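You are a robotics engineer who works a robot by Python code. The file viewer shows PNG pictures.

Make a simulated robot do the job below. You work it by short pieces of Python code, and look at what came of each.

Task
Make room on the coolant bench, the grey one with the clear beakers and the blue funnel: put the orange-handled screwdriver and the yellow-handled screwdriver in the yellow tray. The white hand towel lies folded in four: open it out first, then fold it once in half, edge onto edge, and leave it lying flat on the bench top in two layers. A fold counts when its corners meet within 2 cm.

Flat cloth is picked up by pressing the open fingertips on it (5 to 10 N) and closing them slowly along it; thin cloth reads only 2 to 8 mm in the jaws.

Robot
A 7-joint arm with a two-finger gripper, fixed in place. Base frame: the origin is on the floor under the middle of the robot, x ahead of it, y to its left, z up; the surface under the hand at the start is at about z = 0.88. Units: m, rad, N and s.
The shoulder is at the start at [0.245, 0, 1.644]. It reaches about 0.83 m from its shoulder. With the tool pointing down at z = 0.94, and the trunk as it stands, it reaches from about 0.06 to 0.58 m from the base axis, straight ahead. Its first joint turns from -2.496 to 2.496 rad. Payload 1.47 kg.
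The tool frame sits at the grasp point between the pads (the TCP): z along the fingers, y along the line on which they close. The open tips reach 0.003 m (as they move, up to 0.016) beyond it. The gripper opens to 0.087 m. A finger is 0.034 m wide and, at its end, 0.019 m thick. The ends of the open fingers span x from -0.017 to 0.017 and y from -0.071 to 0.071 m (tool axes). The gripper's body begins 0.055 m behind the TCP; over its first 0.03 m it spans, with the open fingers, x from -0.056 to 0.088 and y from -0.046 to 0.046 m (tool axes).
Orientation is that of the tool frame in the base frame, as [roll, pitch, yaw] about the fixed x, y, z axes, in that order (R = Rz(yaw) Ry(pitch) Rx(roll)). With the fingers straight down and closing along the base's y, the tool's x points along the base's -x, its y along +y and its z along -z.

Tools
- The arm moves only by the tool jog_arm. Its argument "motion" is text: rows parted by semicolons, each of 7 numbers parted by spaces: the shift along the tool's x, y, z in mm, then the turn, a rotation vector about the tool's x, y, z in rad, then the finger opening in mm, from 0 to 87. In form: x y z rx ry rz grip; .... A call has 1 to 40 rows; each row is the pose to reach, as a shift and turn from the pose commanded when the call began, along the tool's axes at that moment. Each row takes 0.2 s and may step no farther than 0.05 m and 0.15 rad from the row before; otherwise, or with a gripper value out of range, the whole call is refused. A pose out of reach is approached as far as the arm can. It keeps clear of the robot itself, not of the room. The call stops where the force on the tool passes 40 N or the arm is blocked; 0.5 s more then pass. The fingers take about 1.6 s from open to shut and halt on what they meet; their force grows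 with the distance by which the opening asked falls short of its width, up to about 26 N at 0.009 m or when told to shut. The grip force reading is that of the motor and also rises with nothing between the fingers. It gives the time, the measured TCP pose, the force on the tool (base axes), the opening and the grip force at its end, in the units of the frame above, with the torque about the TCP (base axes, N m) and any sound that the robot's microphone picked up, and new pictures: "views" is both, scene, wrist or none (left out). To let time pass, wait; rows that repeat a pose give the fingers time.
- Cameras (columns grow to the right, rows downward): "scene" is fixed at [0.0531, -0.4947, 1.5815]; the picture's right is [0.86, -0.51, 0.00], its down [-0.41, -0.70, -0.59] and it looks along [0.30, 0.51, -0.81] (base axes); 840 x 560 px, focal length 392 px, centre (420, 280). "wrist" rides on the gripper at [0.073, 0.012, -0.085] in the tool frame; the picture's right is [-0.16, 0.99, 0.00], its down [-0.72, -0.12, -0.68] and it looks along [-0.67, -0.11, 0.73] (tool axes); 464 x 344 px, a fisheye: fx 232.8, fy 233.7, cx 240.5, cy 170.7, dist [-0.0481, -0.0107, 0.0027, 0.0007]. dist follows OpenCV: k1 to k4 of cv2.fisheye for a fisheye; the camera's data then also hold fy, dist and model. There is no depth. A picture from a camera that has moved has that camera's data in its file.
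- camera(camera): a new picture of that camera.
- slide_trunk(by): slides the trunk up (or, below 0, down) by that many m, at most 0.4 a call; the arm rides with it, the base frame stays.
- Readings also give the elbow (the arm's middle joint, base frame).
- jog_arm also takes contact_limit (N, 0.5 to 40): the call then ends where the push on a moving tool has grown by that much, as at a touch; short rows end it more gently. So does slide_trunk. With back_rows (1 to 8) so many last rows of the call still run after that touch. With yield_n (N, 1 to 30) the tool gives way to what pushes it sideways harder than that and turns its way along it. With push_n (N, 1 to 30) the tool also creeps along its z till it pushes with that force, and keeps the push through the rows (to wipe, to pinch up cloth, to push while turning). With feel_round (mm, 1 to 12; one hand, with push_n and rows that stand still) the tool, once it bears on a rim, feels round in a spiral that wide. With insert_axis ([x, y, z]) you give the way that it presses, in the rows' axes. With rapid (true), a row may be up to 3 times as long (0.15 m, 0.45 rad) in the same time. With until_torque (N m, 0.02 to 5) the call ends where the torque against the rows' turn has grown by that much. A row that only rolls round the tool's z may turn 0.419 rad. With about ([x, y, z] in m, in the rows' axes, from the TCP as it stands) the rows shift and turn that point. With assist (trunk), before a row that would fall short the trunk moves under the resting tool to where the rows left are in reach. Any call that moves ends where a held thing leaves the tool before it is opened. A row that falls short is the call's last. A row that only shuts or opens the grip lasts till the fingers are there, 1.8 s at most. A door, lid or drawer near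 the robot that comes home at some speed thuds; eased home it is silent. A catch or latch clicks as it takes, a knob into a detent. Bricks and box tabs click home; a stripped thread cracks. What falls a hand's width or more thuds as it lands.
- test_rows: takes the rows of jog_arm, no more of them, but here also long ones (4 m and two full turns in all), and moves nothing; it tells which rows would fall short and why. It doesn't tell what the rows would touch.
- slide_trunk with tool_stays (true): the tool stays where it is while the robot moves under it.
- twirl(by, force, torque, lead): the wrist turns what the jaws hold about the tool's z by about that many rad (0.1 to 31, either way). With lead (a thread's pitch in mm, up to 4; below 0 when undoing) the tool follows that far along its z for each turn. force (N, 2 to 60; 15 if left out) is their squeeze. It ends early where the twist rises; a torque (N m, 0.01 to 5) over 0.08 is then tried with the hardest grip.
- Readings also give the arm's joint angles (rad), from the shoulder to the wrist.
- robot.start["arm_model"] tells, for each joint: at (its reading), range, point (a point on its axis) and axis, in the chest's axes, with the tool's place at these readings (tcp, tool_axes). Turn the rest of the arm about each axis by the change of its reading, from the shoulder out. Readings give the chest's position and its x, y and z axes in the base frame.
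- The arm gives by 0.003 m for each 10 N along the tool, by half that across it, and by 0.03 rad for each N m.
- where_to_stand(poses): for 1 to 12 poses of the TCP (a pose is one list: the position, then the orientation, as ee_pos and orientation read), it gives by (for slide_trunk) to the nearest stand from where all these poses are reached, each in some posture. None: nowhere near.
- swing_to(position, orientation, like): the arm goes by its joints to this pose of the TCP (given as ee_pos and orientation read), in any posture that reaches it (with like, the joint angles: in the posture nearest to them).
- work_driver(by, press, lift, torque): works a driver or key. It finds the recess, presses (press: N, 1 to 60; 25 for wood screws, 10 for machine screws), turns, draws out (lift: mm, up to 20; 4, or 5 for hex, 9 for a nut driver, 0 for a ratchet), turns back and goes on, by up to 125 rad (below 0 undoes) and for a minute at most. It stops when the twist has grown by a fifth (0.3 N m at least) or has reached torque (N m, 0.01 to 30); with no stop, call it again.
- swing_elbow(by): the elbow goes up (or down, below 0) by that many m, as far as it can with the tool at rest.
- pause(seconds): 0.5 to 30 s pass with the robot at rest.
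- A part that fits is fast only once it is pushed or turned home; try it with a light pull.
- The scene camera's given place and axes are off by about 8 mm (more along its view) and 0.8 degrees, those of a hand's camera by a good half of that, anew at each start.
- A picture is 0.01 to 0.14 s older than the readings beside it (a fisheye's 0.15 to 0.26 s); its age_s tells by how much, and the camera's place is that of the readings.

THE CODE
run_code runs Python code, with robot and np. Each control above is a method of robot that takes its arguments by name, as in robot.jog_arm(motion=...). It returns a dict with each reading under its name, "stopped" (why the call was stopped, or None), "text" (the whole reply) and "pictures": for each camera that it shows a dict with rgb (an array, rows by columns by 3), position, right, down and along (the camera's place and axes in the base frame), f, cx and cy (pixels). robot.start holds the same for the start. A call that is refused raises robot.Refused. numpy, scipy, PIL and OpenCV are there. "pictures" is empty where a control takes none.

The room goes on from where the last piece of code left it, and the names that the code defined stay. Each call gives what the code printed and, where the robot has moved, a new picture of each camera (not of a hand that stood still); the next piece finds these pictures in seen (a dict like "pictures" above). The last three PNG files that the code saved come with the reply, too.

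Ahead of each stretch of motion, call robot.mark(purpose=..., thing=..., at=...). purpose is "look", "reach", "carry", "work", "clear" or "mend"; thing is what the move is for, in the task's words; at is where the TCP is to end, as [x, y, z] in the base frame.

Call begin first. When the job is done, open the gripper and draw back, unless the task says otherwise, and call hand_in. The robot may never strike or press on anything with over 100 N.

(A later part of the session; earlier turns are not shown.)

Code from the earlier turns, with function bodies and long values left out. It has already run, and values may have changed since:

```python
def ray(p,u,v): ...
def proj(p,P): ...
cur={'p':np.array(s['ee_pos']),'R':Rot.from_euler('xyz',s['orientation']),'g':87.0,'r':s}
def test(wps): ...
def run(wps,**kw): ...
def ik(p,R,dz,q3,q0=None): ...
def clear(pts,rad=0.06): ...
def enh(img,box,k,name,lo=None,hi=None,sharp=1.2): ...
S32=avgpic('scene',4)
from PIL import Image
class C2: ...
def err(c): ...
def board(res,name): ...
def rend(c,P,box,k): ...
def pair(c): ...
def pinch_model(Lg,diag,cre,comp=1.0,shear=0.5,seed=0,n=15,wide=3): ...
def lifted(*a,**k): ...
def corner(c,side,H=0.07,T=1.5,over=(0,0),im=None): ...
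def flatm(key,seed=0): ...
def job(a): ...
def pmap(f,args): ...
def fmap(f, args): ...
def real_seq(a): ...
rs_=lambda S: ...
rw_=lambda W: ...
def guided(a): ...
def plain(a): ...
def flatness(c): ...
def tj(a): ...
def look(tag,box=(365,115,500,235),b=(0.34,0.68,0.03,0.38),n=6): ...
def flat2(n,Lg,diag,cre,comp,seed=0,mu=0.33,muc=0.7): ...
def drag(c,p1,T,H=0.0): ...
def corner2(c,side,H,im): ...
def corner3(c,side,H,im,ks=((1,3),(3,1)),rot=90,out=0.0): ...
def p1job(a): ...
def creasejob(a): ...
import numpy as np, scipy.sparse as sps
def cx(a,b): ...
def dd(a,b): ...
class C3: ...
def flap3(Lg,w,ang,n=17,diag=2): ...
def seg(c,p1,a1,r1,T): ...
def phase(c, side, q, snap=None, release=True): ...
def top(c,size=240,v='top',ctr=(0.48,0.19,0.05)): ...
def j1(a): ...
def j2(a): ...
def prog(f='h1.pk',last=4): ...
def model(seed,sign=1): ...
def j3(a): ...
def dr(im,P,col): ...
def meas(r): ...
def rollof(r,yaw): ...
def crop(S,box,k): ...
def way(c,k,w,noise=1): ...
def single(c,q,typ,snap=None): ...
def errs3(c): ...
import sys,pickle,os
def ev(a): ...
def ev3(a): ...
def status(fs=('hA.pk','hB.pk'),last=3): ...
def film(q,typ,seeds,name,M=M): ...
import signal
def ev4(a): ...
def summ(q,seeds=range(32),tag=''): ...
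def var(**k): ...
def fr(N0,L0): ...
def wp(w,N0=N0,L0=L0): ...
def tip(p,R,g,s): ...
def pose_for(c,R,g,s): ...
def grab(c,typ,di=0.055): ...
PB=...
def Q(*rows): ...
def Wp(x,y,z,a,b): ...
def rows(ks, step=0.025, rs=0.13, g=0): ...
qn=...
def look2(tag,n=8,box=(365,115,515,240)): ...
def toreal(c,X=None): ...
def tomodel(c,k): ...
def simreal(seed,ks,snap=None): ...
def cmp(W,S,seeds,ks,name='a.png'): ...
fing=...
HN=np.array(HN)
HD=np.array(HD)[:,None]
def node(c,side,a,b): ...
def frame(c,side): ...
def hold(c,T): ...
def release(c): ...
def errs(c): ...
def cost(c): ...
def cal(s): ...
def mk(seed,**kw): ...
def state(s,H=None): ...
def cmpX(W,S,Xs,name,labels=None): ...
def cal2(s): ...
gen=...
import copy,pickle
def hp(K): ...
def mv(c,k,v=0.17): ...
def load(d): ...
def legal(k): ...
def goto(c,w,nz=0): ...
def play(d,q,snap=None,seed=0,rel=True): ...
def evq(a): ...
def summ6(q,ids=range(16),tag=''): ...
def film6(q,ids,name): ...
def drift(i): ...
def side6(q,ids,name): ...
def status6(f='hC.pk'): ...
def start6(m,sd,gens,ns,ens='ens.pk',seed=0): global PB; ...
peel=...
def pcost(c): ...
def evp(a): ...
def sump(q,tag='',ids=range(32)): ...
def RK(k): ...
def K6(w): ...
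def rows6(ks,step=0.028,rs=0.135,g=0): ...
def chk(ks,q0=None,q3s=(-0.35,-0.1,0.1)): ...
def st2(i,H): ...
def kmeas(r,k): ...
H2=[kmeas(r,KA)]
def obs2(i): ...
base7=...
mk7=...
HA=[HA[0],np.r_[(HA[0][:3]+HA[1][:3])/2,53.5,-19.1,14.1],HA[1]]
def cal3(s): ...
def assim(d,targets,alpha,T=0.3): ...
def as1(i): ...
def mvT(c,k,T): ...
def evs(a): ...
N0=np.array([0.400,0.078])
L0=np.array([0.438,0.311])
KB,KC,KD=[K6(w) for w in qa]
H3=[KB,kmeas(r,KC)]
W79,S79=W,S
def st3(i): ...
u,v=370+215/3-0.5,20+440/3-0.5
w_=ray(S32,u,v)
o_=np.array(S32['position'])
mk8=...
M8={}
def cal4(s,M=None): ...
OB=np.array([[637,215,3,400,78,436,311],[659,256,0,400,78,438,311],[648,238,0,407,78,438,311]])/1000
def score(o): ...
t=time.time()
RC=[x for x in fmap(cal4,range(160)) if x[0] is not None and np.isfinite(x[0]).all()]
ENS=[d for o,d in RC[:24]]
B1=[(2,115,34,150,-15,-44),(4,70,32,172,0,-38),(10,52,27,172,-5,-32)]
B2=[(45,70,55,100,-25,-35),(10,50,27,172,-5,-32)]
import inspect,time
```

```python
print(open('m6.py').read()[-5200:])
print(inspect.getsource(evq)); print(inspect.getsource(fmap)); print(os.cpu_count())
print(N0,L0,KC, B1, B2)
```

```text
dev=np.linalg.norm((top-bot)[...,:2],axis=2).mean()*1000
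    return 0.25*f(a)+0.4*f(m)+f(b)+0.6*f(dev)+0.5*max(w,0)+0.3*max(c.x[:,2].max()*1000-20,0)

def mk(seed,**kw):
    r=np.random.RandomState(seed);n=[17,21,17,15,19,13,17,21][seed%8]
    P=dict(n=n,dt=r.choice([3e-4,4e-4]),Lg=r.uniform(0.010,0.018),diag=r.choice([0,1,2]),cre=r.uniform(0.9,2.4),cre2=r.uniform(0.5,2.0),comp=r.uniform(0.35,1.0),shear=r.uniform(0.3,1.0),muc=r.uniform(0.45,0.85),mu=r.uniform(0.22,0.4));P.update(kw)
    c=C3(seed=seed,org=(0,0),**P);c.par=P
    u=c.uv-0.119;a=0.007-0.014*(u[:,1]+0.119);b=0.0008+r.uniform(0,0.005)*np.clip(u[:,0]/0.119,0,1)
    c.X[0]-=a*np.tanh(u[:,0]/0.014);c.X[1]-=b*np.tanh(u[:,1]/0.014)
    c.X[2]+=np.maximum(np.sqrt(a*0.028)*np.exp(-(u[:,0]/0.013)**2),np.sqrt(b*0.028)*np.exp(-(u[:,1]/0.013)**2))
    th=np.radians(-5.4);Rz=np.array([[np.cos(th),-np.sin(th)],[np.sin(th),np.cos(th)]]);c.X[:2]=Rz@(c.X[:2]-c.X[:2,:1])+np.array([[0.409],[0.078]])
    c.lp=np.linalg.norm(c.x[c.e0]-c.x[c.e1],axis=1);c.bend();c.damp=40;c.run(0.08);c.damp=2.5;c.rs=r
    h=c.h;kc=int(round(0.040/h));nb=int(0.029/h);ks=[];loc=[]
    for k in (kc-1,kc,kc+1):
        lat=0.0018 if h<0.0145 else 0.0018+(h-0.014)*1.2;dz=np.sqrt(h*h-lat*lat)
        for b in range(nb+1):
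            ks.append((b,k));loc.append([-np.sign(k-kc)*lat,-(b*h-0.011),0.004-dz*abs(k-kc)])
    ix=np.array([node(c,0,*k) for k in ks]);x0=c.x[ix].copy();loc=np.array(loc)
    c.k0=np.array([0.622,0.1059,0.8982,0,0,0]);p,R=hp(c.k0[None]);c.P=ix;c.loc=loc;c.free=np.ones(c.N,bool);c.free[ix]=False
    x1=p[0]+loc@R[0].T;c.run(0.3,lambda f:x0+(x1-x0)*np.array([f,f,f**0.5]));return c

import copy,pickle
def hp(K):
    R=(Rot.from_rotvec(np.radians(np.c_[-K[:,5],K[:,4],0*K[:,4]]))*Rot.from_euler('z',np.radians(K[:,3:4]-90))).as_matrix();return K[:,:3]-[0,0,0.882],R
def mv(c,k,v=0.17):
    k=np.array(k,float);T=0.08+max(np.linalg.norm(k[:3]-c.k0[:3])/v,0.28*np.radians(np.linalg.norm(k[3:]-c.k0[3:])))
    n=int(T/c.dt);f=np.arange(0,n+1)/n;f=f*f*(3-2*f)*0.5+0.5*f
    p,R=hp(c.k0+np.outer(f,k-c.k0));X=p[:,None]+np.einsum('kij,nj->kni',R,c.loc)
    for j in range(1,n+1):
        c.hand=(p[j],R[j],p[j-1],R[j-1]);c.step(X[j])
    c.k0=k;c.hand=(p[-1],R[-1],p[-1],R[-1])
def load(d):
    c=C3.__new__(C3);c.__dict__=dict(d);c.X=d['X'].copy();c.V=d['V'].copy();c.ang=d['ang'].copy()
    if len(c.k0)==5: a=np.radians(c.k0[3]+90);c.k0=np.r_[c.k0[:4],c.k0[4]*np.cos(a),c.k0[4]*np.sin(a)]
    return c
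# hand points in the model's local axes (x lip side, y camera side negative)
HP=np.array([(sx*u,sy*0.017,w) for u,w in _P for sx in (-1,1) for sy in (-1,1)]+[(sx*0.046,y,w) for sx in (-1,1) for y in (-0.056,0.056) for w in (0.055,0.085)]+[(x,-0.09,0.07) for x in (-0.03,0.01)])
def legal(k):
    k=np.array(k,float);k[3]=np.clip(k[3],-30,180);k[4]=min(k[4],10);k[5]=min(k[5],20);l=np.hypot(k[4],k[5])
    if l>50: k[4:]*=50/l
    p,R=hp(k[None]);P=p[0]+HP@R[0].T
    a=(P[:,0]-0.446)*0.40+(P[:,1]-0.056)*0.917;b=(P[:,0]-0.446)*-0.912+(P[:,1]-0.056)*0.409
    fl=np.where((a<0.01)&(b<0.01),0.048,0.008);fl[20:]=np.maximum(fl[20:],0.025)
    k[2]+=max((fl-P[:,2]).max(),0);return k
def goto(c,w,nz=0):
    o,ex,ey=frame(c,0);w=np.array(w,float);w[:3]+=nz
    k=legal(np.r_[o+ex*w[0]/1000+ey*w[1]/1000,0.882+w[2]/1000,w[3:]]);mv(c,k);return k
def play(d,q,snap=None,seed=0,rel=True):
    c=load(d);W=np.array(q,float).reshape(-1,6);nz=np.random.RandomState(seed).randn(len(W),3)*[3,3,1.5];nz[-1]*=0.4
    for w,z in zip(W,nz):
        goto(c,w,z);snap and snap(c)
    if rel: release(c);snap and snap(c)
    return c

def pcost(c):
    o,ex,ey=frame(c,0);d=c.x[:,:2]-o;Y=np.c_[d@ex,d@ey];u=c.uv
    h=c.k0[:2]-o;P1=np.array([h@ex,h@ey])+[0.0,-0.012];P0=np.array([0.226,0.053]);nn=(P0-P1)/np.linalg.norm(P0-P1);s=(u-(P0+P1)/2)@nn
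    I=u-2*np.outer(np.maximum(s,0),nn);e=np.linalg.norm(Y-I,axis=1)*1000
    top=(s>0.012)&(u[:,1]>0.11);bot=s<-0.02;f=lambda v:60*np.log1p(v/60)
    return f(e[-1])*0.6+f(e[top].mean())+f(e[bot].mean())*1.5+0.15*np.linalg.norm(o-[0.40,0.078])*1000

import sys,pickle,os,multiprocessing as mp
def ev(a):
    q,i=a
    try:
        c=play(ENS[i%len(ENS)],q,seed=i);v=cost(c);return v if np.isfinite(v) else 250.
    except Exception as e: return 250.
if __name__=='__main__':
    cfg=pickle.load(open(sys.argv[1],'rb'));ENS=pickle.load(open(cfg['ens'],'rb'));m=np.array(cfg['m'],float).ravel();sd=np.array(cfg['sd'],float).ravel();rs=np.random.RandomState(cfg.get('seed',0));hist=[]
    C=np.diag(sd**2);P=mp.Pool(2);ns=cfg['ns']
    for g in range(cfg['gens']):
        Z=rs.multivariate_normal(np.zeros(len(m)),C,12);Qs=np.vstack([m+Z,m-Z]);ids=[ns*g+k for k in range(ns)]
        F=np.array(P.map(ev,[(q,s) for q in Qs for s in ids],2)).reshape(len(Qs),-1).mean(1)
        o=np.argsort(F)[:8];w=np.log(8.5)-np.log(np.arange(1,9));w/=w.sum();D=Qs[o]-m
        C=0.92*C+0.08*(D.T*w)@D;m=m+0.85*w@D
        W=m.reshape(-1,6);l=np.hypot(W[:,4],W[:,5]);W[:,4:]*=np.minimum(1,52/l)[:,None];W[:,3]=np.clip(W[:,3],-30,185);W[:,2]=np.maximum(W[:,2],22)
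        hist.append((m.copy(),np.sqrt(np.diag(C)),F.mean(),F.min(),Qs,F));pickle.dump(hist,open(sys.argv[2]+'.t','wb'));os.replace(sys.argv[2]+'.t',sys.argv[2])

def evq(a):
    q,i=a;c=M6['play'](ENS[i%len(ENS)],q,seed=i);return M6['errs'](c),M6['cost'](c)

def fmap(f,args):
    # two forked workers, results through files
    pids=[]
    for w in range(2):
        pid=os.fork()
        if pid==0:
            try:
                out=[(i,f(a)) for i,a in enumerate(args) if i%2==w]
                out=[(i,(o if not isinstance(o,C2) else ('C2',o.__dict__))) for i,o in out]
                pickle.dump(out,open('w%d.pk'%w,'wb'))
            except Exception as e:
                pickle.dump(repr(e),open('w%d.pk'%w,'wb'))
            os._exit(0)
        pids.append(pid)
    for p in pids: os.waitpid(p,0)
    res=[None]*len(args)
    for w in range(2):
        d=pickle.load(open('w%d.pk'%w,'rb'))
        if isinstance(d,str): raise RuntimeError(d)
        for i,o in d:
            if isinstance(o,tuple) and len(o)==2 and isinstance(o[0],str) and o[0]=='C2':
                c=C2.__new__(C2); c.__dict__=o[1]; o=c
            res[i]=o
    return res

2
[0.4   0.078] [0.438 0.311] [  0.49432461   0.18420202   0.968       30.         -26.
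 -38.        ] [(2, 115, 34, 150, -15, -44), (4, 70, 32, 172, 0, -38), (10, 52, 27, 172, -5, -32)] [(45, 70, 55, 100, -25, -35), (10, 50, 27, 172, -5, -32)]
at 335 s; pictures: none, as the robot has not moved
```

```python
t=time.time()
R=summ6(B1,range(24),'B1'); print(np.array([r[0] for r in R]).round(0)); print(time.time()-t)
film6(B1,[0,1,2,3,4,5],'f.png')
s=open('m6.py').read(); i=s.find('def errs'); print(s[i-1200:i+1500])
```

```text
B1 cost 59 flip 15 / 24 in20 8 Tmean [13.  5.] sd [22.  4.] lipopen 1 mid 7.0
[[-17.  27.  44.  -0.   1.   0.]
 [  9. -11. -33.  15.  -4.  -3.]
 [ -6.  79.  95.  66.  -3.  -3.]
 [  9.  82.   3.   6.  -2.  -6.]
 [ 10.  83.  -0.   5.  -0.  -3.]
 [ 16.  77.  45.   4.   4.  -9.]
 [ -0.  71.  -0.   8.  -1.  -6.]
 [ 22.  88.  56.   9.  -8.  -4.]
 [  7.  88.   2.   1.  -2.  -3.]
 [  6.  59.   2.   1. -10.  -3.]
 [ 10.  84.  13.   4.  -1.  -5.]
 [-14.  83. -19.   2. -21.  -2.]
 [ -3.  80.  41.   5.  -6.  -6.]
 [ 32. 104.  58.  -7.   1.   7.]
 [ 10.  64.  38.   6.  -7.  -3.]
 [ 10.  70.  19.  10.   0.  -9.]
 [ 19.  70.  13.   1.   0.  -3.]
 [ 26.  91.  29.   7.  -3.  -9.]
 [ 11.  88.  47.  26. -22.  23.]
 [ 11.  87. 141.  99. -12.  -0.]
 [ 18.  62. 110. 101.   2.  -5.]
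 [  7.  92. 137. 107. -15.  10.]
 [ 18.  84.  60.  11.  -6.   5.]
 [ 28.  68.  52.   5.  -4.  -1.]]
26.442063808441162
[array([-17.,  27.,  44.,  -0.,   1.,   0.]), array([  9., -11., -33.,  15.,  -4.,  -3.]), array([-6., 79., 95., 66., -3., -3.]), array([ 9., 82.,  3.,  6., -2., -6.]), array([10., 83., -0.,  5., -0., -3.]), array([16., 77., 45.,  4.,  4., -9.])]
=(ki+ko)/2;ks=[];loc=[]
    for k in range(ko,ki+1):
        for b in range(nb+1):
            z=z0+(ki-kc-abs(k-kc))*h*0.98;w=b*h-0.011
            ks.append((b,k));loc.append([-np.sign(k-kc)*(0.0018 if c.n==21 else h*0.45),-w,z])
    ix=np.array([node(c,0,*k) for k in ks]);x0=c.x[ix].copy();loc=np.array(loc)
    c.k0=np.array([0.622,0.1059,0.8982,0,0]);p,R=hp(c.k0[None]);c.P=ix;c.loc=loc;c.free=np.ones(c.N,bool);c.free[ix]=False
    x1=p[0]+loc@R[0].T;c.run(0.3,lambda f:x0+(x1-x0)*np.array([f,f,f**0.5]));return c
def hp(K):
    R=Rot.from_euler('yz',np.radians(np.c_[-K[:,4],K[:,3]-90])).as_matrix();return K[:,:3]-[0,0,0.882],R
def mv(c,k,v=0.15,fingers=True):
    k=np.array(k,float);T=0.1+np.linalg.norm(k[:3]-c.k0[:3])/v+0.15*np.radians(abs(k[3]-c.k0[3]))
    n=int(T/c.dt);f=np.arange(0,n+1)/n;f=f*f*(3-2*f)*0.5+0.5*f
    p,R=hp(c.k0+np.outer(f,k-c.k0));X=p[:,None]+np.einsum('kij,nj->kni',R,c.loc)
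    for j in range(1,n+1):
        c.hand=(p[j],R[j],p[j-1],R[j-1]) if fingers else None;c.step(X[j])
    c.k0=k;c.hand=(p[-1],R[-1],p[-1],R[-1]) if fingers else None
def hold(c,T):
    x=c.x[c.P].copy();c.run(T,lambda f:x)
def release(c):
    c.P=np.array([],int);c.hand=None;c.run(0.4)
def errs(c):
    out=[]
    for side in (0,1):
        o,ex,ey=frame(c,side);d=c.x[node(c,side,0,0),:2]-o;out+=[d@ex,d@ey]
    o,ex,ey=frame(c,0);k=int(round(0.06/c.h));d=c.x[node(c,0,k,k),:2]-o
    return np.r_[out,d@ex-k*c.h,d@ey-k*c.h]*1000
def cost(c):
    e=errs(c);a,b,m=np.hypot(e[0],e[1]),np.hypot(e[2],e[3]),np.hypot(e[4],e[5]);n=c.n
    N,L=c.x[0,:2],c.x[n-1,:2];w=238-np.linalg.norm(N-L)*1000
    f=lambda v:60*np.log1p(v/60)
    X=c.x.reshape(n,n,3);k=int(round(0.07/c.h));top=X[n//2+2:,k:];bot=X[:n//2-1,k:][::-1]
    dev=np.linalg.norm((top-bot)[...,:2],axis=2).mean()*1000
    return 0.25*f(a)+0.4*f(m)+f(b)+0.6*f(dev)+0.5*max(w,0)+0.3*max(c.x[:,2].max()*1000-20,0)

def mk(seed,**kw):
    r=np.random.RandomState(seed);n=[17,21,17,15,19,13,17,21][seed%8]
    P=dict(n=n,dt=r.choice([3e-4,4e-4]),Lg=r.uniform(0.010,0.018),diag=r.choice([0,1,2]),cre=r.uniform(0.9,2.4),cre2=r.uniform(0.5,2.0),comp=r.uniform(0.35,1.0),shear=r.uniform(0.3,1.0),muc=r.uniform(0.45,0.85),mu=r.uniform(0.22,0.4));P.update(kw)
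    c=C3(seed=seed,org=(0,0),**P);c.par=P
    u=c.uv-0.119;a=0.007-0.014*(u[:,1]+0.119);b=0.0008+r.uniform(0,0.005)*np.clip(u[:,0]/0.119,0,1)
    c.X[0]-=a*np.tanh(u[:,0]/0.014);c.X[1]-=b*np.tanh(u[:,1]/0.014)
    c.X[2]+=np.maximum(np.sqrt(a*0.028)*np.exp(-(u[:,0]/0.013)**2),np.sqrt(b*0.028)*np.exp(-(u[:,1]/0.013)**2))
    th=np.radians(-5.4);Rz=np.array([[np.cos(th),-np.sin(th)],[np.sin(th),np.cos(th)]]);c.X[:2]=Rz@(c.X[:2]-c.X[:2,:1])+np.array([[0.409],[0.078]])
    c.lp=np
at 335 s; pictures: f.png
```

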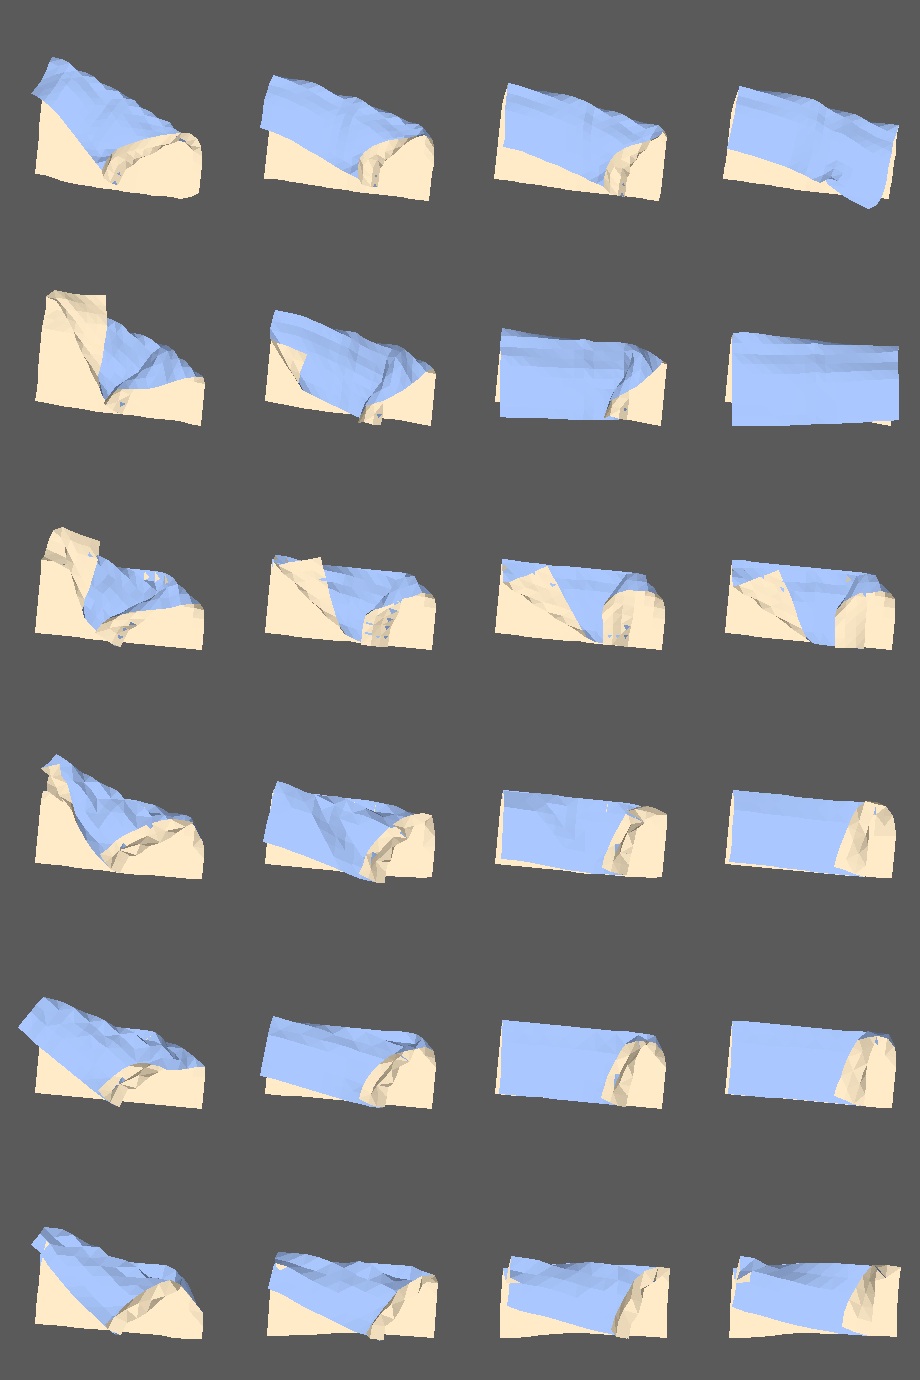

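```python
m0=[(37,115,60,90,-20,-41),(-2,115,34,150,-15,-44),(0,72,32,172,0,-38),(8,52,27,172,-5,-32)]
sd0=[(12,16,12,22,10,5),(10,14,7,14,10,5),(8,10,6,8,8,5),(4,4,2,6,5,3)]
start6(m0,sd0,16,4,ens='ens5.pk',seed=3)
time.sleep(240); status6()
```

```text
hC.pk 2 [46, 47] [27, 35]
[[ 48. 119.  69.  75. -19. -41.  12.  15.  12.  21.  10.   5.]
 [ -6. 109.  34. 152. -11. -42.  10.  14.   7.  13.  10.   5.]
 [  6.  75.  32. 173.  -1. -38.   8.  10.   6.   8.   8.   5.]
 [  5.  56.  27. 177.  -5. -31.   4.   4.   2.   6.   5.   3.]]
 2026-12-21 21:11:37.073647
at 335 s; pictures: none, as the robot has not moved
```

```python
src=open('m6.py').read().split("if __name__=='__main__':")[0]
src=src.replace("u=np.abs(Q[0]);v=np.abs(Q[1])","gg=getattr(s,'g',0);u=np.abs(Q[0])-gg/2;v=np.abs(Q[1]);HN_,HD_=(HN2,HD2) if gg>0 else (HN,HD)")
src=src.replace("Dm=HN@np.stack([u[i],v[i],Q[2,i]])-HD;","Dm=HN_@np.stack([u[i],v[i],Q[2,i]])-HD_;").replace("nl=HN[j[k]].T","nl=HN_[j[k]].T")
src+='''
HN2=np.vstack([HN,[-1,0,0]]);HD2=np.vstack([HD,[0.0008]])
def letgo(c,g=0.006):
    c.P=np.array([],int);c.free=np.ones(c.N,bool);c.g=g;c.loc=np.zeros((0,3))
def mvg(c,k,g,v=0.12):
    k=np.array(k,float);T=0.08+max(np.linalg.norm(k[:3]-c.k0[:3])/v,0.28*np.radians(np.linalg.norm(k[3:]-c.k0[3:])),abs(g-c.g)/0.08)
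    n=int(T/c.dt);f=np.arange(0,n+1)/n;p,R=hp(c.k0+np.outer(f,k-c.k0));g0=c.g
    for j in range(1,n+1):
        c.g=g0+(g-g0)*f[j];c.hand=(p[j],R[j],p[j-1],R[j-1]);c.step()
    c.k0=k;c.hand=(p[-1],R[-1],p[-1],R[-1])
def gog(c,w,g,fr0=None):
    o,ex,ey=fr0 or frame(c,0);w=np.array(w,float)
    k=legal(np.r_[o+ex*w[0]/1000+ey*w[1]/1000,0.882+w[2]/1000,w[3:]]);mvg(c,k,g/1000);return k
'''
M9={};exec(src,M9)
def pre(i):
    c=M9['play'](ENS[i],B1,seed=i,rel=False);return c.__dict__
PRE=fmap(pre,list(range(24)))
def relx(a):
    i,seq=a;c=M9['load'](PRE[i]);F=M9['frame'](c,0);M9['letgo'](c)
    for w,g in seq: M9['gog'](c,w,g,F)
    c.hand=None;c.run(0.4);return M9['errs'](c)
S_={'open':[((10,52,27,172,-5,-32),35),((10,40,70,172,-5,-32),35)],
 'wipe':[((10,50,25,172,-5,-30),8),((10,25,19,172,-5,-20),8),((10,-5,19,172,-5,-15),8),((10,-5,70,172,-5,-15),8)],
 'wipe2':[((10,48,25,172,-5,-30),14),((10,0,25,172,-5,-28),14),((10,-5,70,172,-5,-15),14)],
 }
ids=[0,1,2,4,6,7,8,9,10,12,14,15]
for k,seq in S_.items():
    E=np.array(fmap(relx,[(i,seq) for i in ids]));print(k,E[:,0].round(),E[:,1].round(),E[:,2].round())
status6()
```

```text
open [16. -2. -8. 10. -0. 36.  8. 27. 10. -3. 10. 11.] [ 38.  -9.  80.  84.  73.  99.  87. 103.  85.  82.  69.  71.] [ 44. -35.  81.   0.   0.  55.   0.   1.  12.  39.  39.  17.]
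wipe [ 28.   4. -10.  10.  -0.  33.   8.  27.  10.  -3.  10.   8.] [  3.  -9.  77.  84.  73.  96.  87. 103.  85.  82.  66.  71.] [ 22. -35.  76.   0.   0.  55.   0.   1.  12.  39.  39.  17.]
wipe2 [17.  5. -9. 10. -0. 32.  8. 25. 10. -3. 10.  8.] [ 37.  -9.  78.  84.  73.  96.  87. 102.  85.  81.  66.  71.] [ 44. -35.  79.   0.   0.  55.   0.   1.  13.  39.  39.  17.]
hC.pk 3 [46, 47, 57] [27, 35, 32]
[[ 52. 118.  66.  73. -25. -40.  12.  15.  12.  21.  10.   5.]
 [ -4. 107.  38. 153. -18. -44.  10.  13.   7.  13.  10.   5.]
 [  7.  68.  31. 170.  -2. -37.   8.  11.   6.   8.   8.   5.]
 [  6.  56.  28. 175.  -8. -30.   4.   4.   2.   6.   5.   3.]]
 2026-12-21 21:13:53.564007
at 335 s; pictures: none, as the robot has not moved
```

```python
from PIL import ImageDraw
def sect(c,rows=(0,2,4),sc=2.6,W=420,H=190):
    im=Image.new('RGB',(W,H),'white');d=ImageDraw.Draw(im);o,ex,ey=M9['frame'](c,0);n=c.n
    f=lambda P:[(60+((p[:2]-o)@ey)*1000*sc,H-10-p[2]*1000*sc) for p in P]
    d.line(f(c.x[:n]),fill='gray')
    for r,col in zip(rows,('red','green','blue')):
        P=c.x[[M9['node'](c,0,r,b) for b in range(n)]];d.line(f(P),fill=col,width=2)
    p,R=M9['hp'](c.k0[None]);g=getattr(c,'g',0)
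    for sx in (-1,1):
        P=np.array([(sx*(u+g/2),0,w) for u,w in list(M9['_P'])+[(0.001,0.055),M9['_P'][0]]])@R[0].T+p[0];d.line(f(P),fill='black')
    return np.array(im)
ims=[sect(M9['load'](PRE[i])) for i in ids]
Image.fromarray(np.vstack([np.hstack(ims[i:i+3]) for i in range(0,12,3)])).save('f.png');print([ENS[i]['n'] for i in ids],[round(ENS[i]['par']['Lg'],4) for i in ids])
```

```text
[19, 17, 17, 17, 13, 17, 17, 17, 17, 13, 13, 13] [0.0147, 0.0181, 0.015, 0.0123, 0.0147, 0.0131, 0.0095, 0.0124, 0.0114, 0.0114, 0.0136, 0.0123]
at 335 s; pictures: f.png
```

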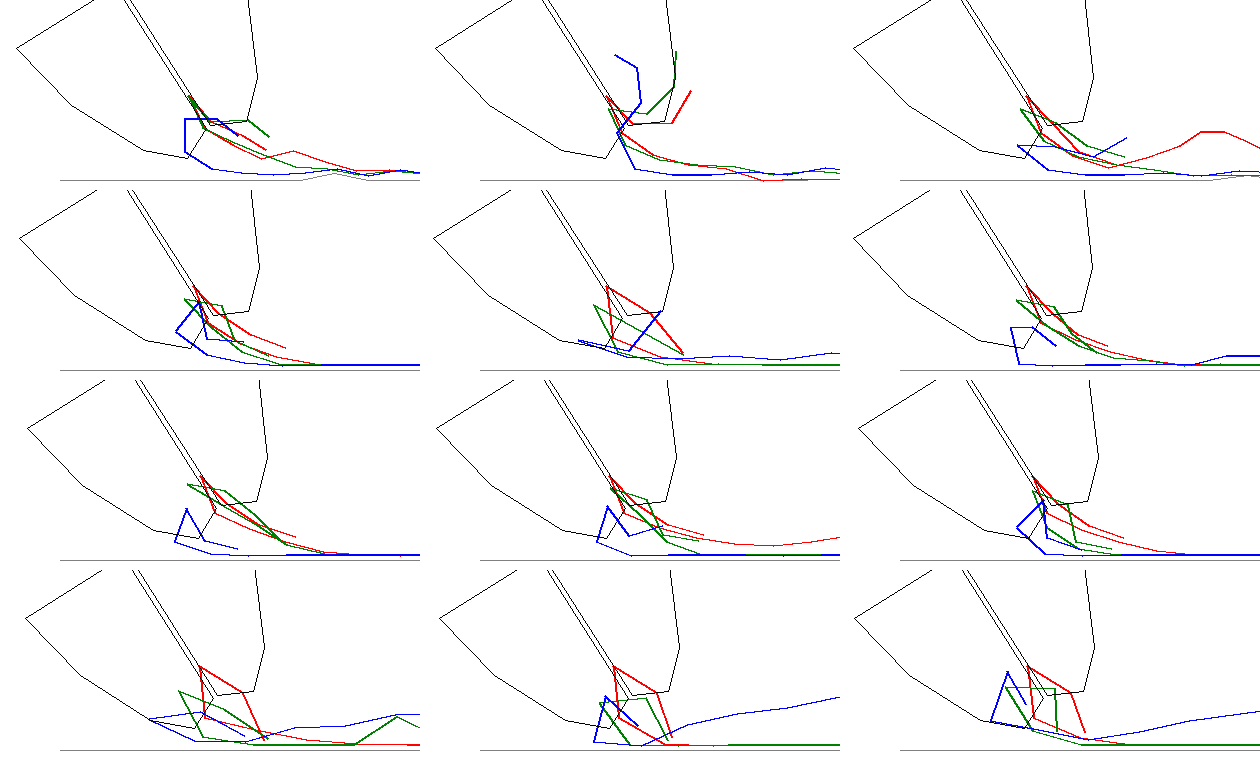

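```python
time.sleep(280); status6()
```

```text
hC.pk 6 [46, 47, 57, 67, 84, 99] [27, 35, 32, 43, 65, 59]
[[ 48. 137.  52.  67. -29. -40.  12.  15.  11.  23.   9.   6.]
 [ -4. 114.  44. 158. -18. -39.   9.  13.   7.  12.  10.   5.]
 [  7.  56.  26. 176.   8. -41.   8.  10.   6.   8.   8.   5.]
 [  7.  54.  26. 169. -15. -31.   4.   4.   2.   6.   5.   3.]]
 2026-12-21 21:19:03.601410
at 335 s; pictures: none, as the robot has not moved
```

```python
time.sleep(290); status6()
```

```text
hC.pk 9 [46, 47, 57, 67, 84, 99, 51, 49, 42] [27, 35, 32, 43, 65, 59, 38, 31, 29]
[[ 53. 127.  45.  71. -28. -39.  12.  15.  10.  22.   9.   6.]
 [ -3. 131.  42. 145. -19. -37.   9.  13.   7.  12.  10.   5.]
 [  7.  63.  22. 172.   1. -35.   7.  10.   6.   8.   8.   5.]
 [  3.  54.  25. 171. -16. -31.   4.   4.   2.   6.   5.   3.]]
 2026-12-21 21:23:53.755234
at 335 s; pictures: none, as the robot has not moved
```

```python
time.sleep(290); status6()
```

```text
hC.pk 12 [46, 47, 57, 67, 84, 99, 51, 49, 42, 69, 75, 84] [27, 35, 32, 43, 65, 59, 38, 31, 29, 47, 42, 64]
[[ 55. 127.  44.  41. -38. -36.  12.  14.  10.  23.   9.   5.]
 [ -6. 143.  40. 145. -18. -38.   9.  13.   7.  12.  10.   5.]
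 [  4.  60.  22. 164.  -1. -33.   8.  11.   5.   7.   7.   5.]
 [  3.  54.  24. 175. -20. -28.   4.   4.   2.   6.   5.   3.]]
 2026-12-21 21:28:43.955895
at 335 s; pictures: none, as the robot has not moved
```

```python
time.sleep(290); status6()
```

```text
hC.pk 15 [46, 47, 57, 67, 84, 99, 51, 49, 42, 69, 75, 84, 54, 47, 41] [27, 35, 32, 43, 65, 59, 38, 31, 29, 47, 42, 64, 37, 32, 31]
[[ 60. 146.  46.  49. -36. -37.  12.  14.  10.  23.   9.   5.]
 [ -5. 138.  36. 138. -23. -36.   9.  14.   7.  12.  10.   6.]
 [ 10.  67.  22. 167.   0. -33.   8.  10.   5.   7.   7.   4.]
 [  2.  56.  25. 180. -16. -26.   4.   4.   2.   7.   5.   3.]]
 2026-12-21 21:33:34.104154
at 335 s; pictures: none, as the robot has not moved
```

```python
time.sleep(60);status6()
try: os.killpg(PB.pid,signal.SIGKILL)
except Exception as e: print(e)
B3=[(56,136,46,52,-33,-37),(-5,136,38,142,-20,-37),(7,64,23,168,0,-34),(3,55,25,175,-15,-28)]
R=summ6(B3,range(24),'B3'); print(np.array([r[0] for r in R]).round(0))
film6(B3,[0,1,2,5,13,18],'f.png')
```

```text
hC.pk 16 [46, 47, 57, 67, 84, 99, 51, 49, 42, 69, 75, 84, 54, 47, 41, 70] [27, 35, 32, 43, 65, 59, 38, 31, 29, 47, 42, 64, 37, 32, 31, 47]
[[ 51. 162.  51.  41. -30. -34.  12.  16.  10.  22.   9.   5.]
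 [ -4. 136.  36. 133. -20. -34.   9.  14.   7.  13.  10.   6.]
 [  9.  69.  24. 173.   1. -33.   7.  10.   5.   8.   7.   4.]
 [  1.  53.  24. 180. -17. -28.   4.   4.   2.   7.   5.   3.]]
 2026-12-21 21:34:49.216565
B3 cost 46 flip 19 / 24 in20 12 Tmean [13.  2.] sd [19.  5.] lipopen 4 mid 10.0
[[ 18.  56.  38.  -2.  -8.   4.]
 [  2.  -2.  -9.   3.  -3.   0.]
 [ -9.  -3. -11.   3. -11.  -2.]
 [ -1.  93.  23.  -3. -14.  -3.]
 [ -7.  89.  -0.  -3. -16.   0.]
 [ 10.  71.   0.   8.  -0.  -7.]
 [ -3.  78.   0.   1.  -3.  -1.]
 [ 26.  88.  45.   8.  -9.  -1.]
 [  2.  88.   6.   1.  -8.  -3.]
 [ 21.  35.   0.  -4. -22.   1.]
 [  9.  87.   6.   0.  -3.  -2.]
 [-22.  93. -12.  -3. -26.  -1.]
 [ -3.  77.  18.   3.  -5.  -8.]
 [ 12.  80.  53.   4. -12.   5.]
 [ 22.  74.  39.   2.  -4.   1.]
 [ 15.  79.  45.   5.   0.  -7.]
 [-19.   4.   9.  -3. -13.  -1.]
 [-28.  10.  30.  -1. -18.  -3.]
 [ 20.  66.  47.  12. -24.   3.]
 [  1.  86. 106.  64. -18.  -5.]
 [-13.  -2.  -7.   4.  -9.  -4.]
 [  3.  94.  74.  12. -15.   6.]
 [ 21.  65.  59.   8.  -6.   8.]
 [  7.  83.  32.  15. -10.   2.]]
[array([18., 56., 38., -2., -8.,  4.]), array([ 2., -2., -9.,  3., -3.,  0.]), array([ -9.,  -3., -11.,   3., -11.,  -2.]), array([10., 71.,  0.,  8., -0., -7.]), array([ 12.,  80.,  53.,   4., -12.,   5.]), array([ 20.,  66.,  47.,  12., -24.,   3.])]
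at 335 s; pictures: f.png
```

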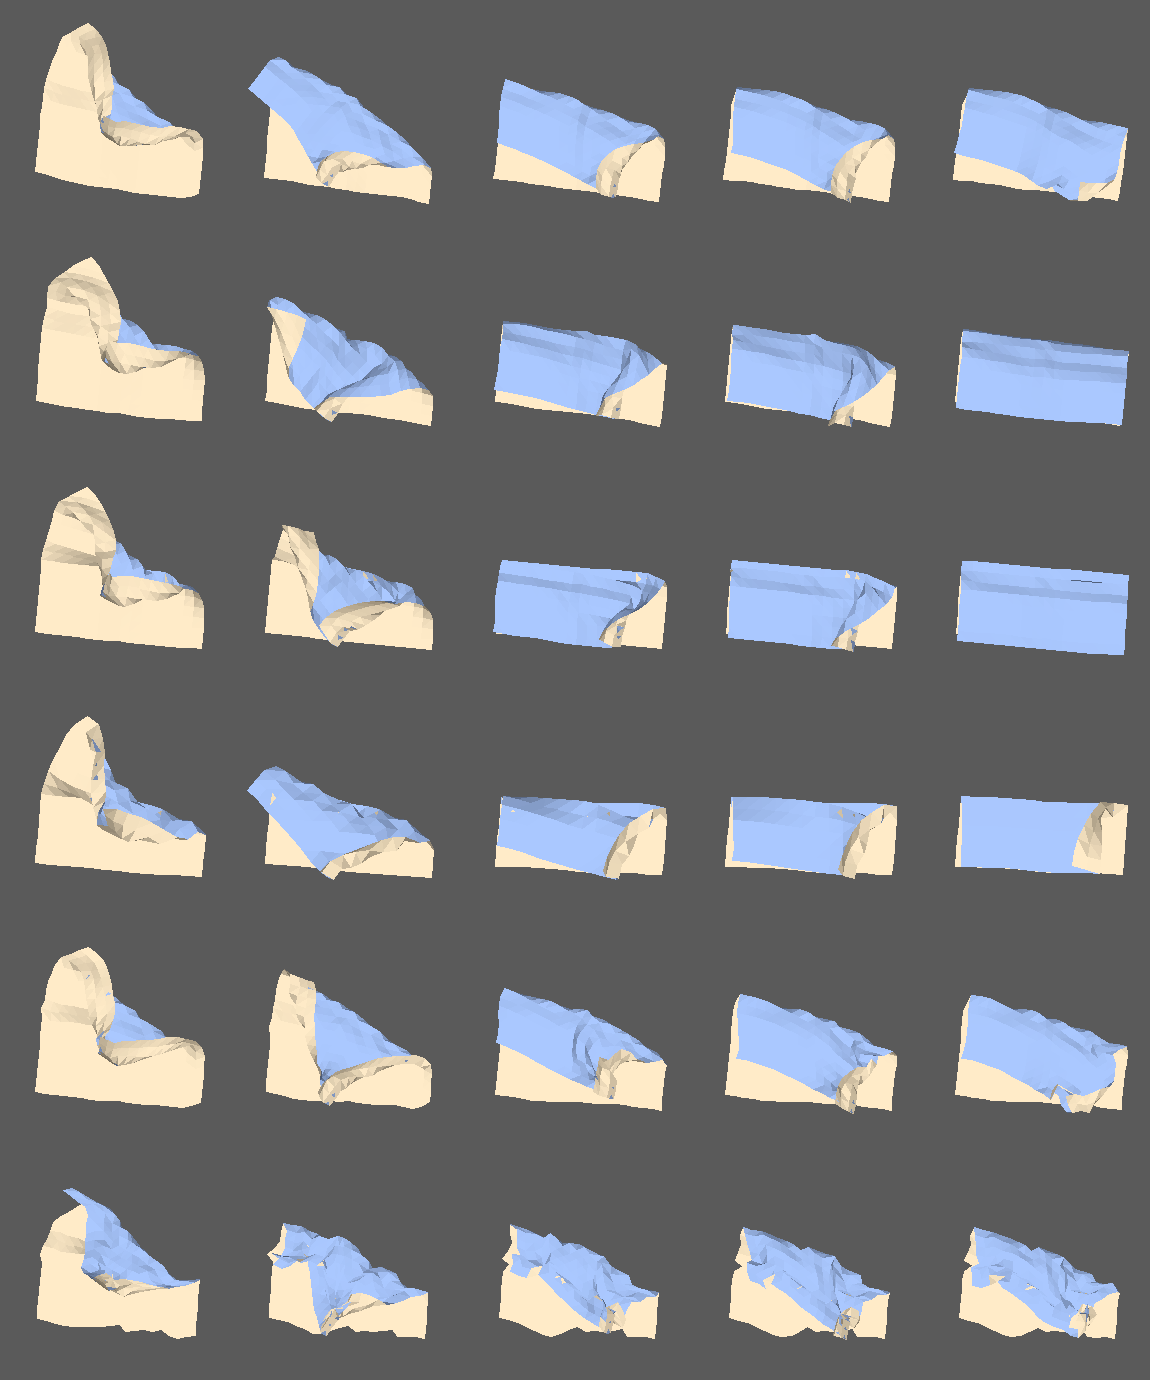

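```python
N0=np.array([0.406,0.078]);L0=np.array([0.438,0.311])
KS=[K6(np.array(w,float)) for w in B3]
for k in KS: print(k.round(4))
kn=np.r_[cur['p'],KC[3:]]
rw=rows6([kn]+KS);print(len(rw));print(test(rw))
```

```text
[  0.48     0.2051   0.9315  52.     -33.     -37.    ]
[  0.4196   0.2134   0.92   142.     -20.     -37.    ]
[ 4.216e-01  1.405e-01  9.125e-01  1.680e+02  0.000e+00 -3.400e+01]
[ 4.165e-01  1.321e-01  9.136e-01  1.750e+02 -1.500e+01 -2.800e+01]
22
every row is in reach
at 335 s; pictures: scene, wrist
```

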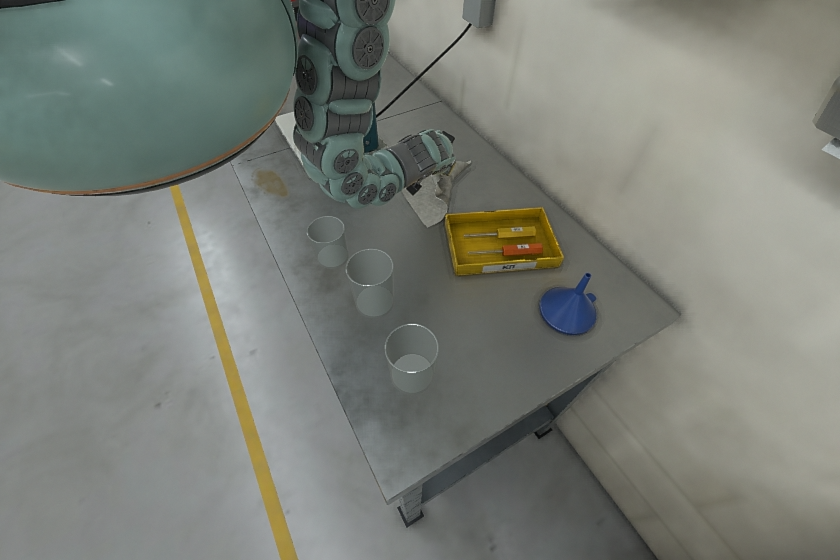

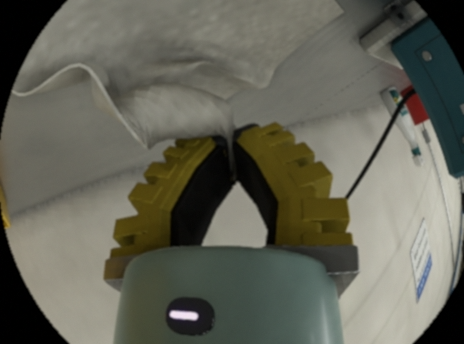

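```python
q=np.array(cur['r']['joint angles'])
camP=np.array([[0.073,0.012,-0.085],[0.095,0.03,-0.075],[0.095,-0.02,-0.075],[0.105,0.03,-0.11],[0.105,-0.02,-0.11]])
for p,R,g in rw[::2]+[rw[-1]]:
    out=[]
    for q3 in (-0.3,-0.04,0.2):
        q1,e,pts=ik(p,R,-0.091,q3,q); out.append(clear(pts))
        if q3==-0.04: qn=q1;pn=pts
    q=qn
    C=p+R.apply(camP)
    print(p.round(3),q.round(2),out,'elb',pn[3].round(2),'wr',pn[-2].round(2),'cam',C[0].round(3),C[:,2].min().round(3))
```

```text
[0.49  0.191 0.957] [-0.3  -0.12 -0.04  0.45  0.55 -0.29 -0.63] [array([0.12 , 0.237, 0.102]), array([0.076, 0.237, 0.102]), array([0.085, 0.237, 0.102])] elb [ 0.23 -0.    1.37] wr [0.41 0.08 1.08] cam [0.4   0.124 0.966] 0.937
[0.481 0.203 0.935] [-0.44 -0.11 -0.04  0.41  0.52 -0.19 -0.82] [array([0.11 , 0.222, 0.075]), array([0.068, 0.222, 0.075]), array([0.081, 0.222, 0.075])] elb [ 0.23 -0.01  1.37] wr [0.39 0.1  1.05] cam [0.4   0.126 0.935] 0.911
[0.471 0.206 0.93 ] [-0.48 -0.11 -0.04  0.41  0.49 -0.19 -1.03] [array([0.108, 0.219, 0.072]), array([0.067, 0.219, 0.072]), array([0.08 , 0.219, 0.072])] elb [ 0.23 -0.01  1.37] wr [0.38 0.1  1.05] cam [0.404 0.116 0.931] 0.905
[0.461 0.208 0.928] [-0.5  -0.12 -0.04  0.41  0.48 -0.2  -1.25] [array([0.107, 0.218, 0.073]), array([0.067, 0.218, 0.073]), array([0.08 , 0.218, 0.073])] elb [ 0.23 -0.01  1.37] wr [0.38 0.1  1.05] cam [0.412 0.106 0.935] 0.907
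[0.451 0.209 0.926] [-0.52 -0.12 -0.04  0.42  0.46 -0.21 -1.48] [array([0.106, 0.217, 0.074]), array([0.067, 0.217, 0.074]), array([0.081, 0.217, 0.074])] elb [ 0.23 -0.01  1.38] wr [0.37 0.1  1.05] cam [0.421 0.101 0.94 ] 0.913
[0.441 0.21  0.924] [-0.53 -0.13 -0.04  0.43  0.45 -0.22 -1.72] [array([0.106, 0.217, 0.075]), array([0.067, 0.217, 0.075]), array([0.081, 0.217, 0.075])] elb [ 0.23 -0.01  1.38] wr [0.37 0.1  1.06] cam [0.43  0.101 0.948] 0.921
[0.431 0.212 0.922] [-0.55 -0.13 -0.04  0.43  0.45 -0.23 -1.95] [array([0.105, 0.216, 0.076]), array([0.067, 0.216, 0.076]), array([0.081, 0.216, 0.076])] elb [ 0.23 -0.01  1.38] wr [0.37 0.1  1.06] cam [0.439 0.105 0.957] 0.932
[0.421 0.213 0.92 ] [-0.56 -0.14 -0.04  0.43  0.45 -0.24 -2.19] [array([0.105, 0.215, 0.076]), array([0.067, 0.215, 0.076]), array([0.081, 0.215, 0.076])] elb [ 0.23 -0.01  1.38] wr [0.36 0.11 1.06] cam [0.445 0.113 0.966] 0.944
[0.42  0.183 0.917] [-0.27 -0.13 -0.04  0.45  0.54 -0.37 -2.63] [array([0.117, 0.232, 0.092]), array([0.073, 0.244, 0.082]), array([0.081, 0.244, 0.082])] elb [ 0.23 -0.    1.38] wr [0.39 0.08 1.06] cam [0.465 0.094 0.97 ] 0.949
[0.421 0.149 0.913] [-0.01 -0.11 -0.04  0.45  0.53 -0.48 -2.95] [array([0.126, 0.238, 0.108]), array([0.077, 0.275, 0.085]), array([0.082, 0.275, 0.085])] elb [ 0.23 -0.    1.37] wr [0.41 0.05 1.06] cam [0.486 0.075 0.969] 0.948
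[0.419 0.135 0.913] [-0.11 -0.15 -0.04  0.48  0.44 -0.43 -3.  ] [array([0.12 , 0.231, 0.115]), array([0.078, 0.27 , 0.093]), array([0.081, 0.277, 0.089])] elb [ 0.22 -0.    1.38] wr [0.39 0.05 1.07] cam [0.477 0.071 0.985] 0.969
[0.416 0.132 0.914] [-0.2  -0.17 -0.04  0.49  0.38 -0.37 -3.  ] [array([0.114, 0.229, 0.112]), array([0.077, 0.266, 0.092]), array([0.08 , 0.273, 0.09 ])] elb [ 0.22 -0.    1.38] wr [0.37 0.05 1.07] cam [0.466 0.072 0.995] 0.982
at 335 s; pictures: none, as the robot has not moved
```

```python
KS[0]=K6(np.array((56,136,48,52,-31,-36),float))
robot.mark(purpose='work',thing='white hand towel',at=[float(v) for v in KS[3][:3].round(3)])
r=run(rows6([kn,KS[0],KS[1]]));KC=KS[1]
print(r['text']);look2(81)
```

```text
{'stopped': None, 'time': 338.3, 'ee_pos': [0.419, 0.212, 0.9185], 'orientation': [-2.411, 0.111, -0.616], 'wrist_force': [0.7, -0.6, -0.1], 'opening': 0.0021, 'gripper_force': 6.9, 'elbow': [0.2969, -0.0499, 1.1398], 'joint angles': [-1.15, -0.147, 0.216, 0.417, 0.25, -0.164, -1.173], 'chest position': [-0.0007, 0.0004, 1.4673]}
['ft_torque: [-0.01, 0.02, 0.03]', "joints allow a turn about the tool's z of: [2.967, -3.84]"]
time: 338.3
ee_pos: [0.419, 0.212, 0.9185]
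orientation: [-2.411, 0.111, -0.616]
wrist_force: [0.7, -0.6, -0.1]
ft_torque: [-0.01, 0.02, 0.03]
opening: 0.0021
gripper_force: 6.9
joint angles: [-1.15, -0.147, 0.216, 0.417, 0.25, -0.164, -1.173]
elbow: [0.2969, -0.0499, 1.1398]
joints allow a turn about the tool's z of: [2.967, -3.84]
trunk travel left (down, up): [-0.845, 0.395]
chest position: [-0.0007, 0.0004, 1.4673]
chest axes: [[1.0, 0.0, 0.0], [0.0, 1.0, 0.0], [0.0, 0.0, 1.0]]
at 338 s; pictures: scene, wrist, a.png, c.png, b.png
```

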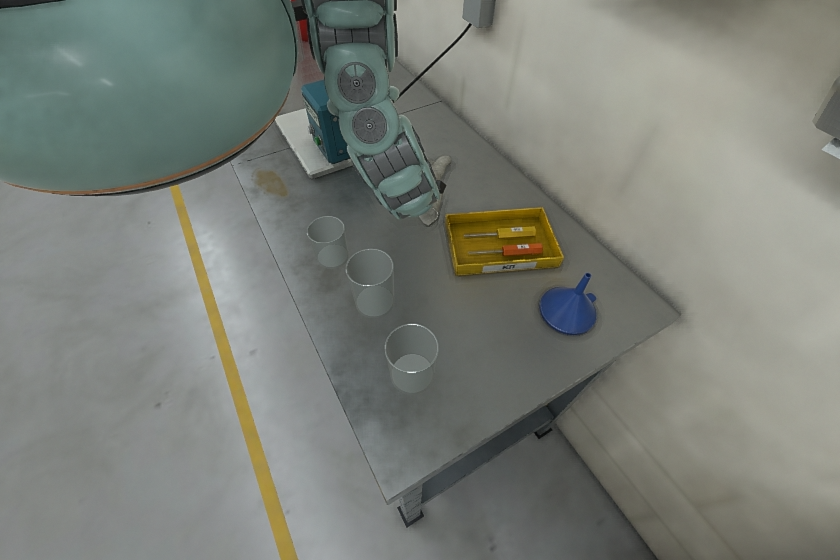

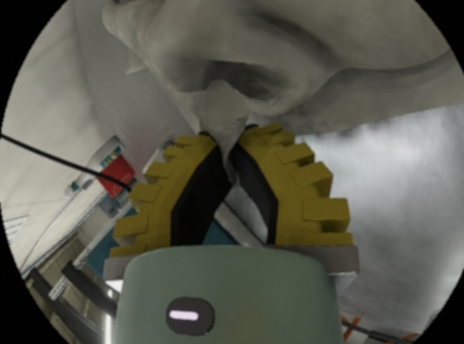

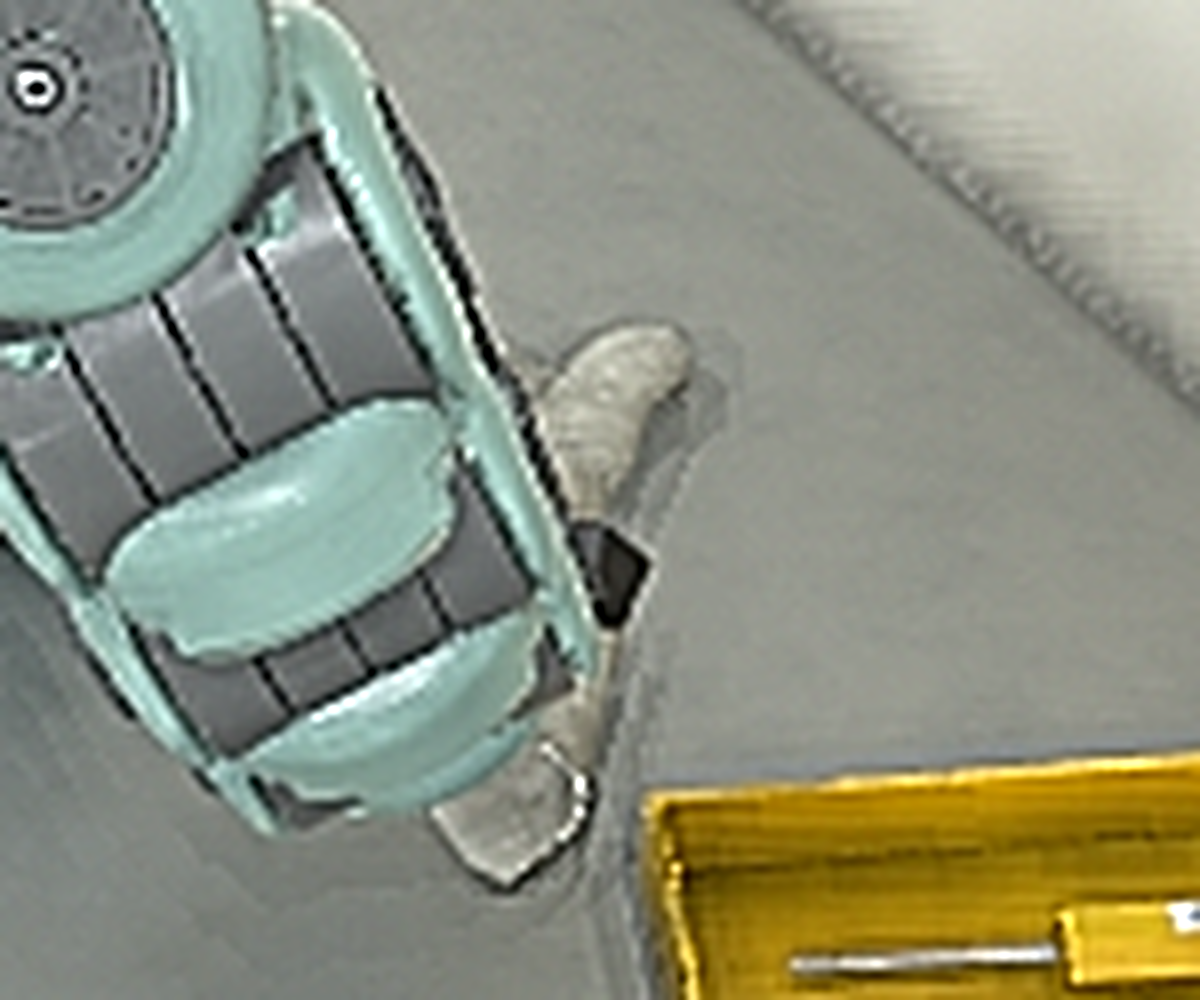

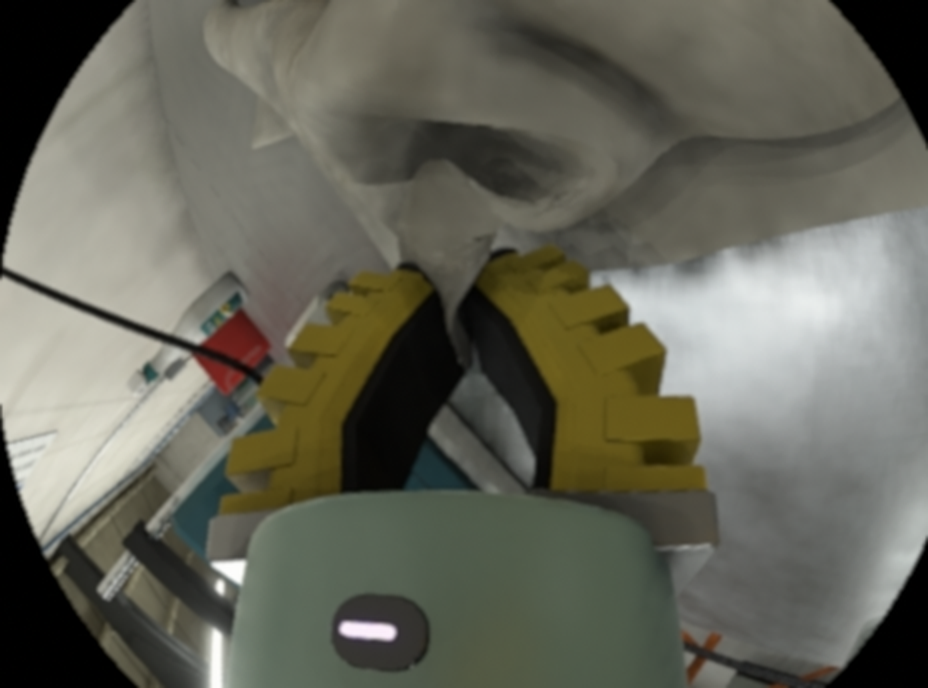

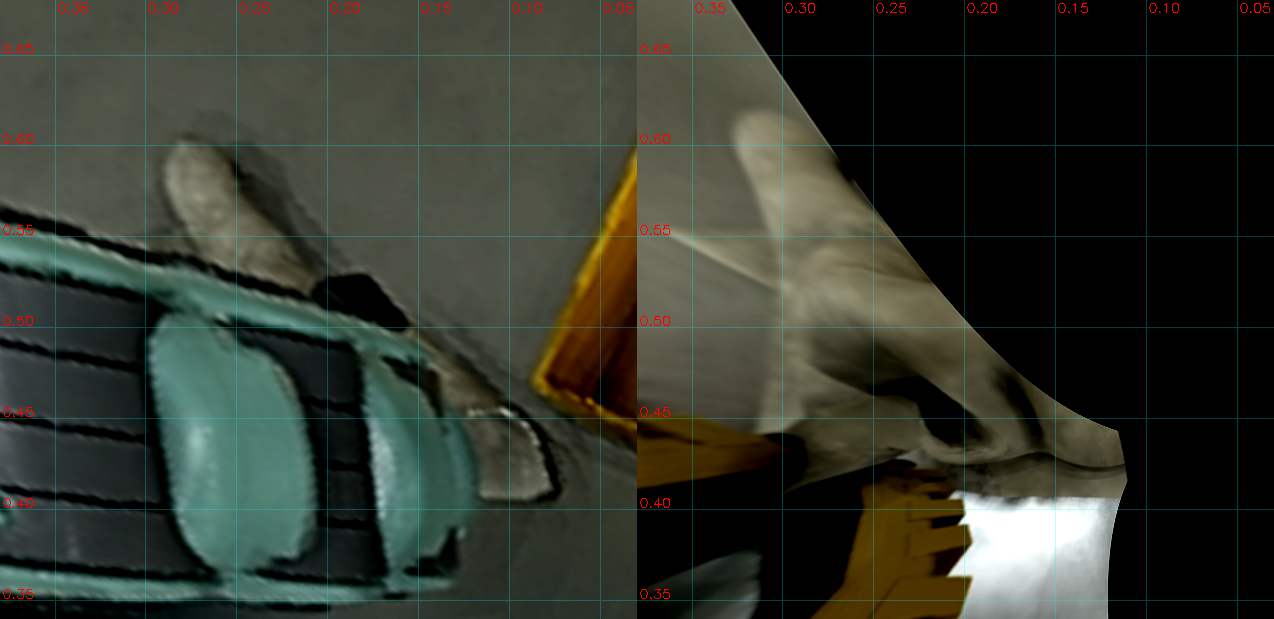

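```python
enh(W81['rgb'],(80,0,464,160),3,'a.png')
enh(W81['rgb'],(90,0,240,120),8,'b.png')
```

```text
at 338 s; pictures: a.png, b.png
```

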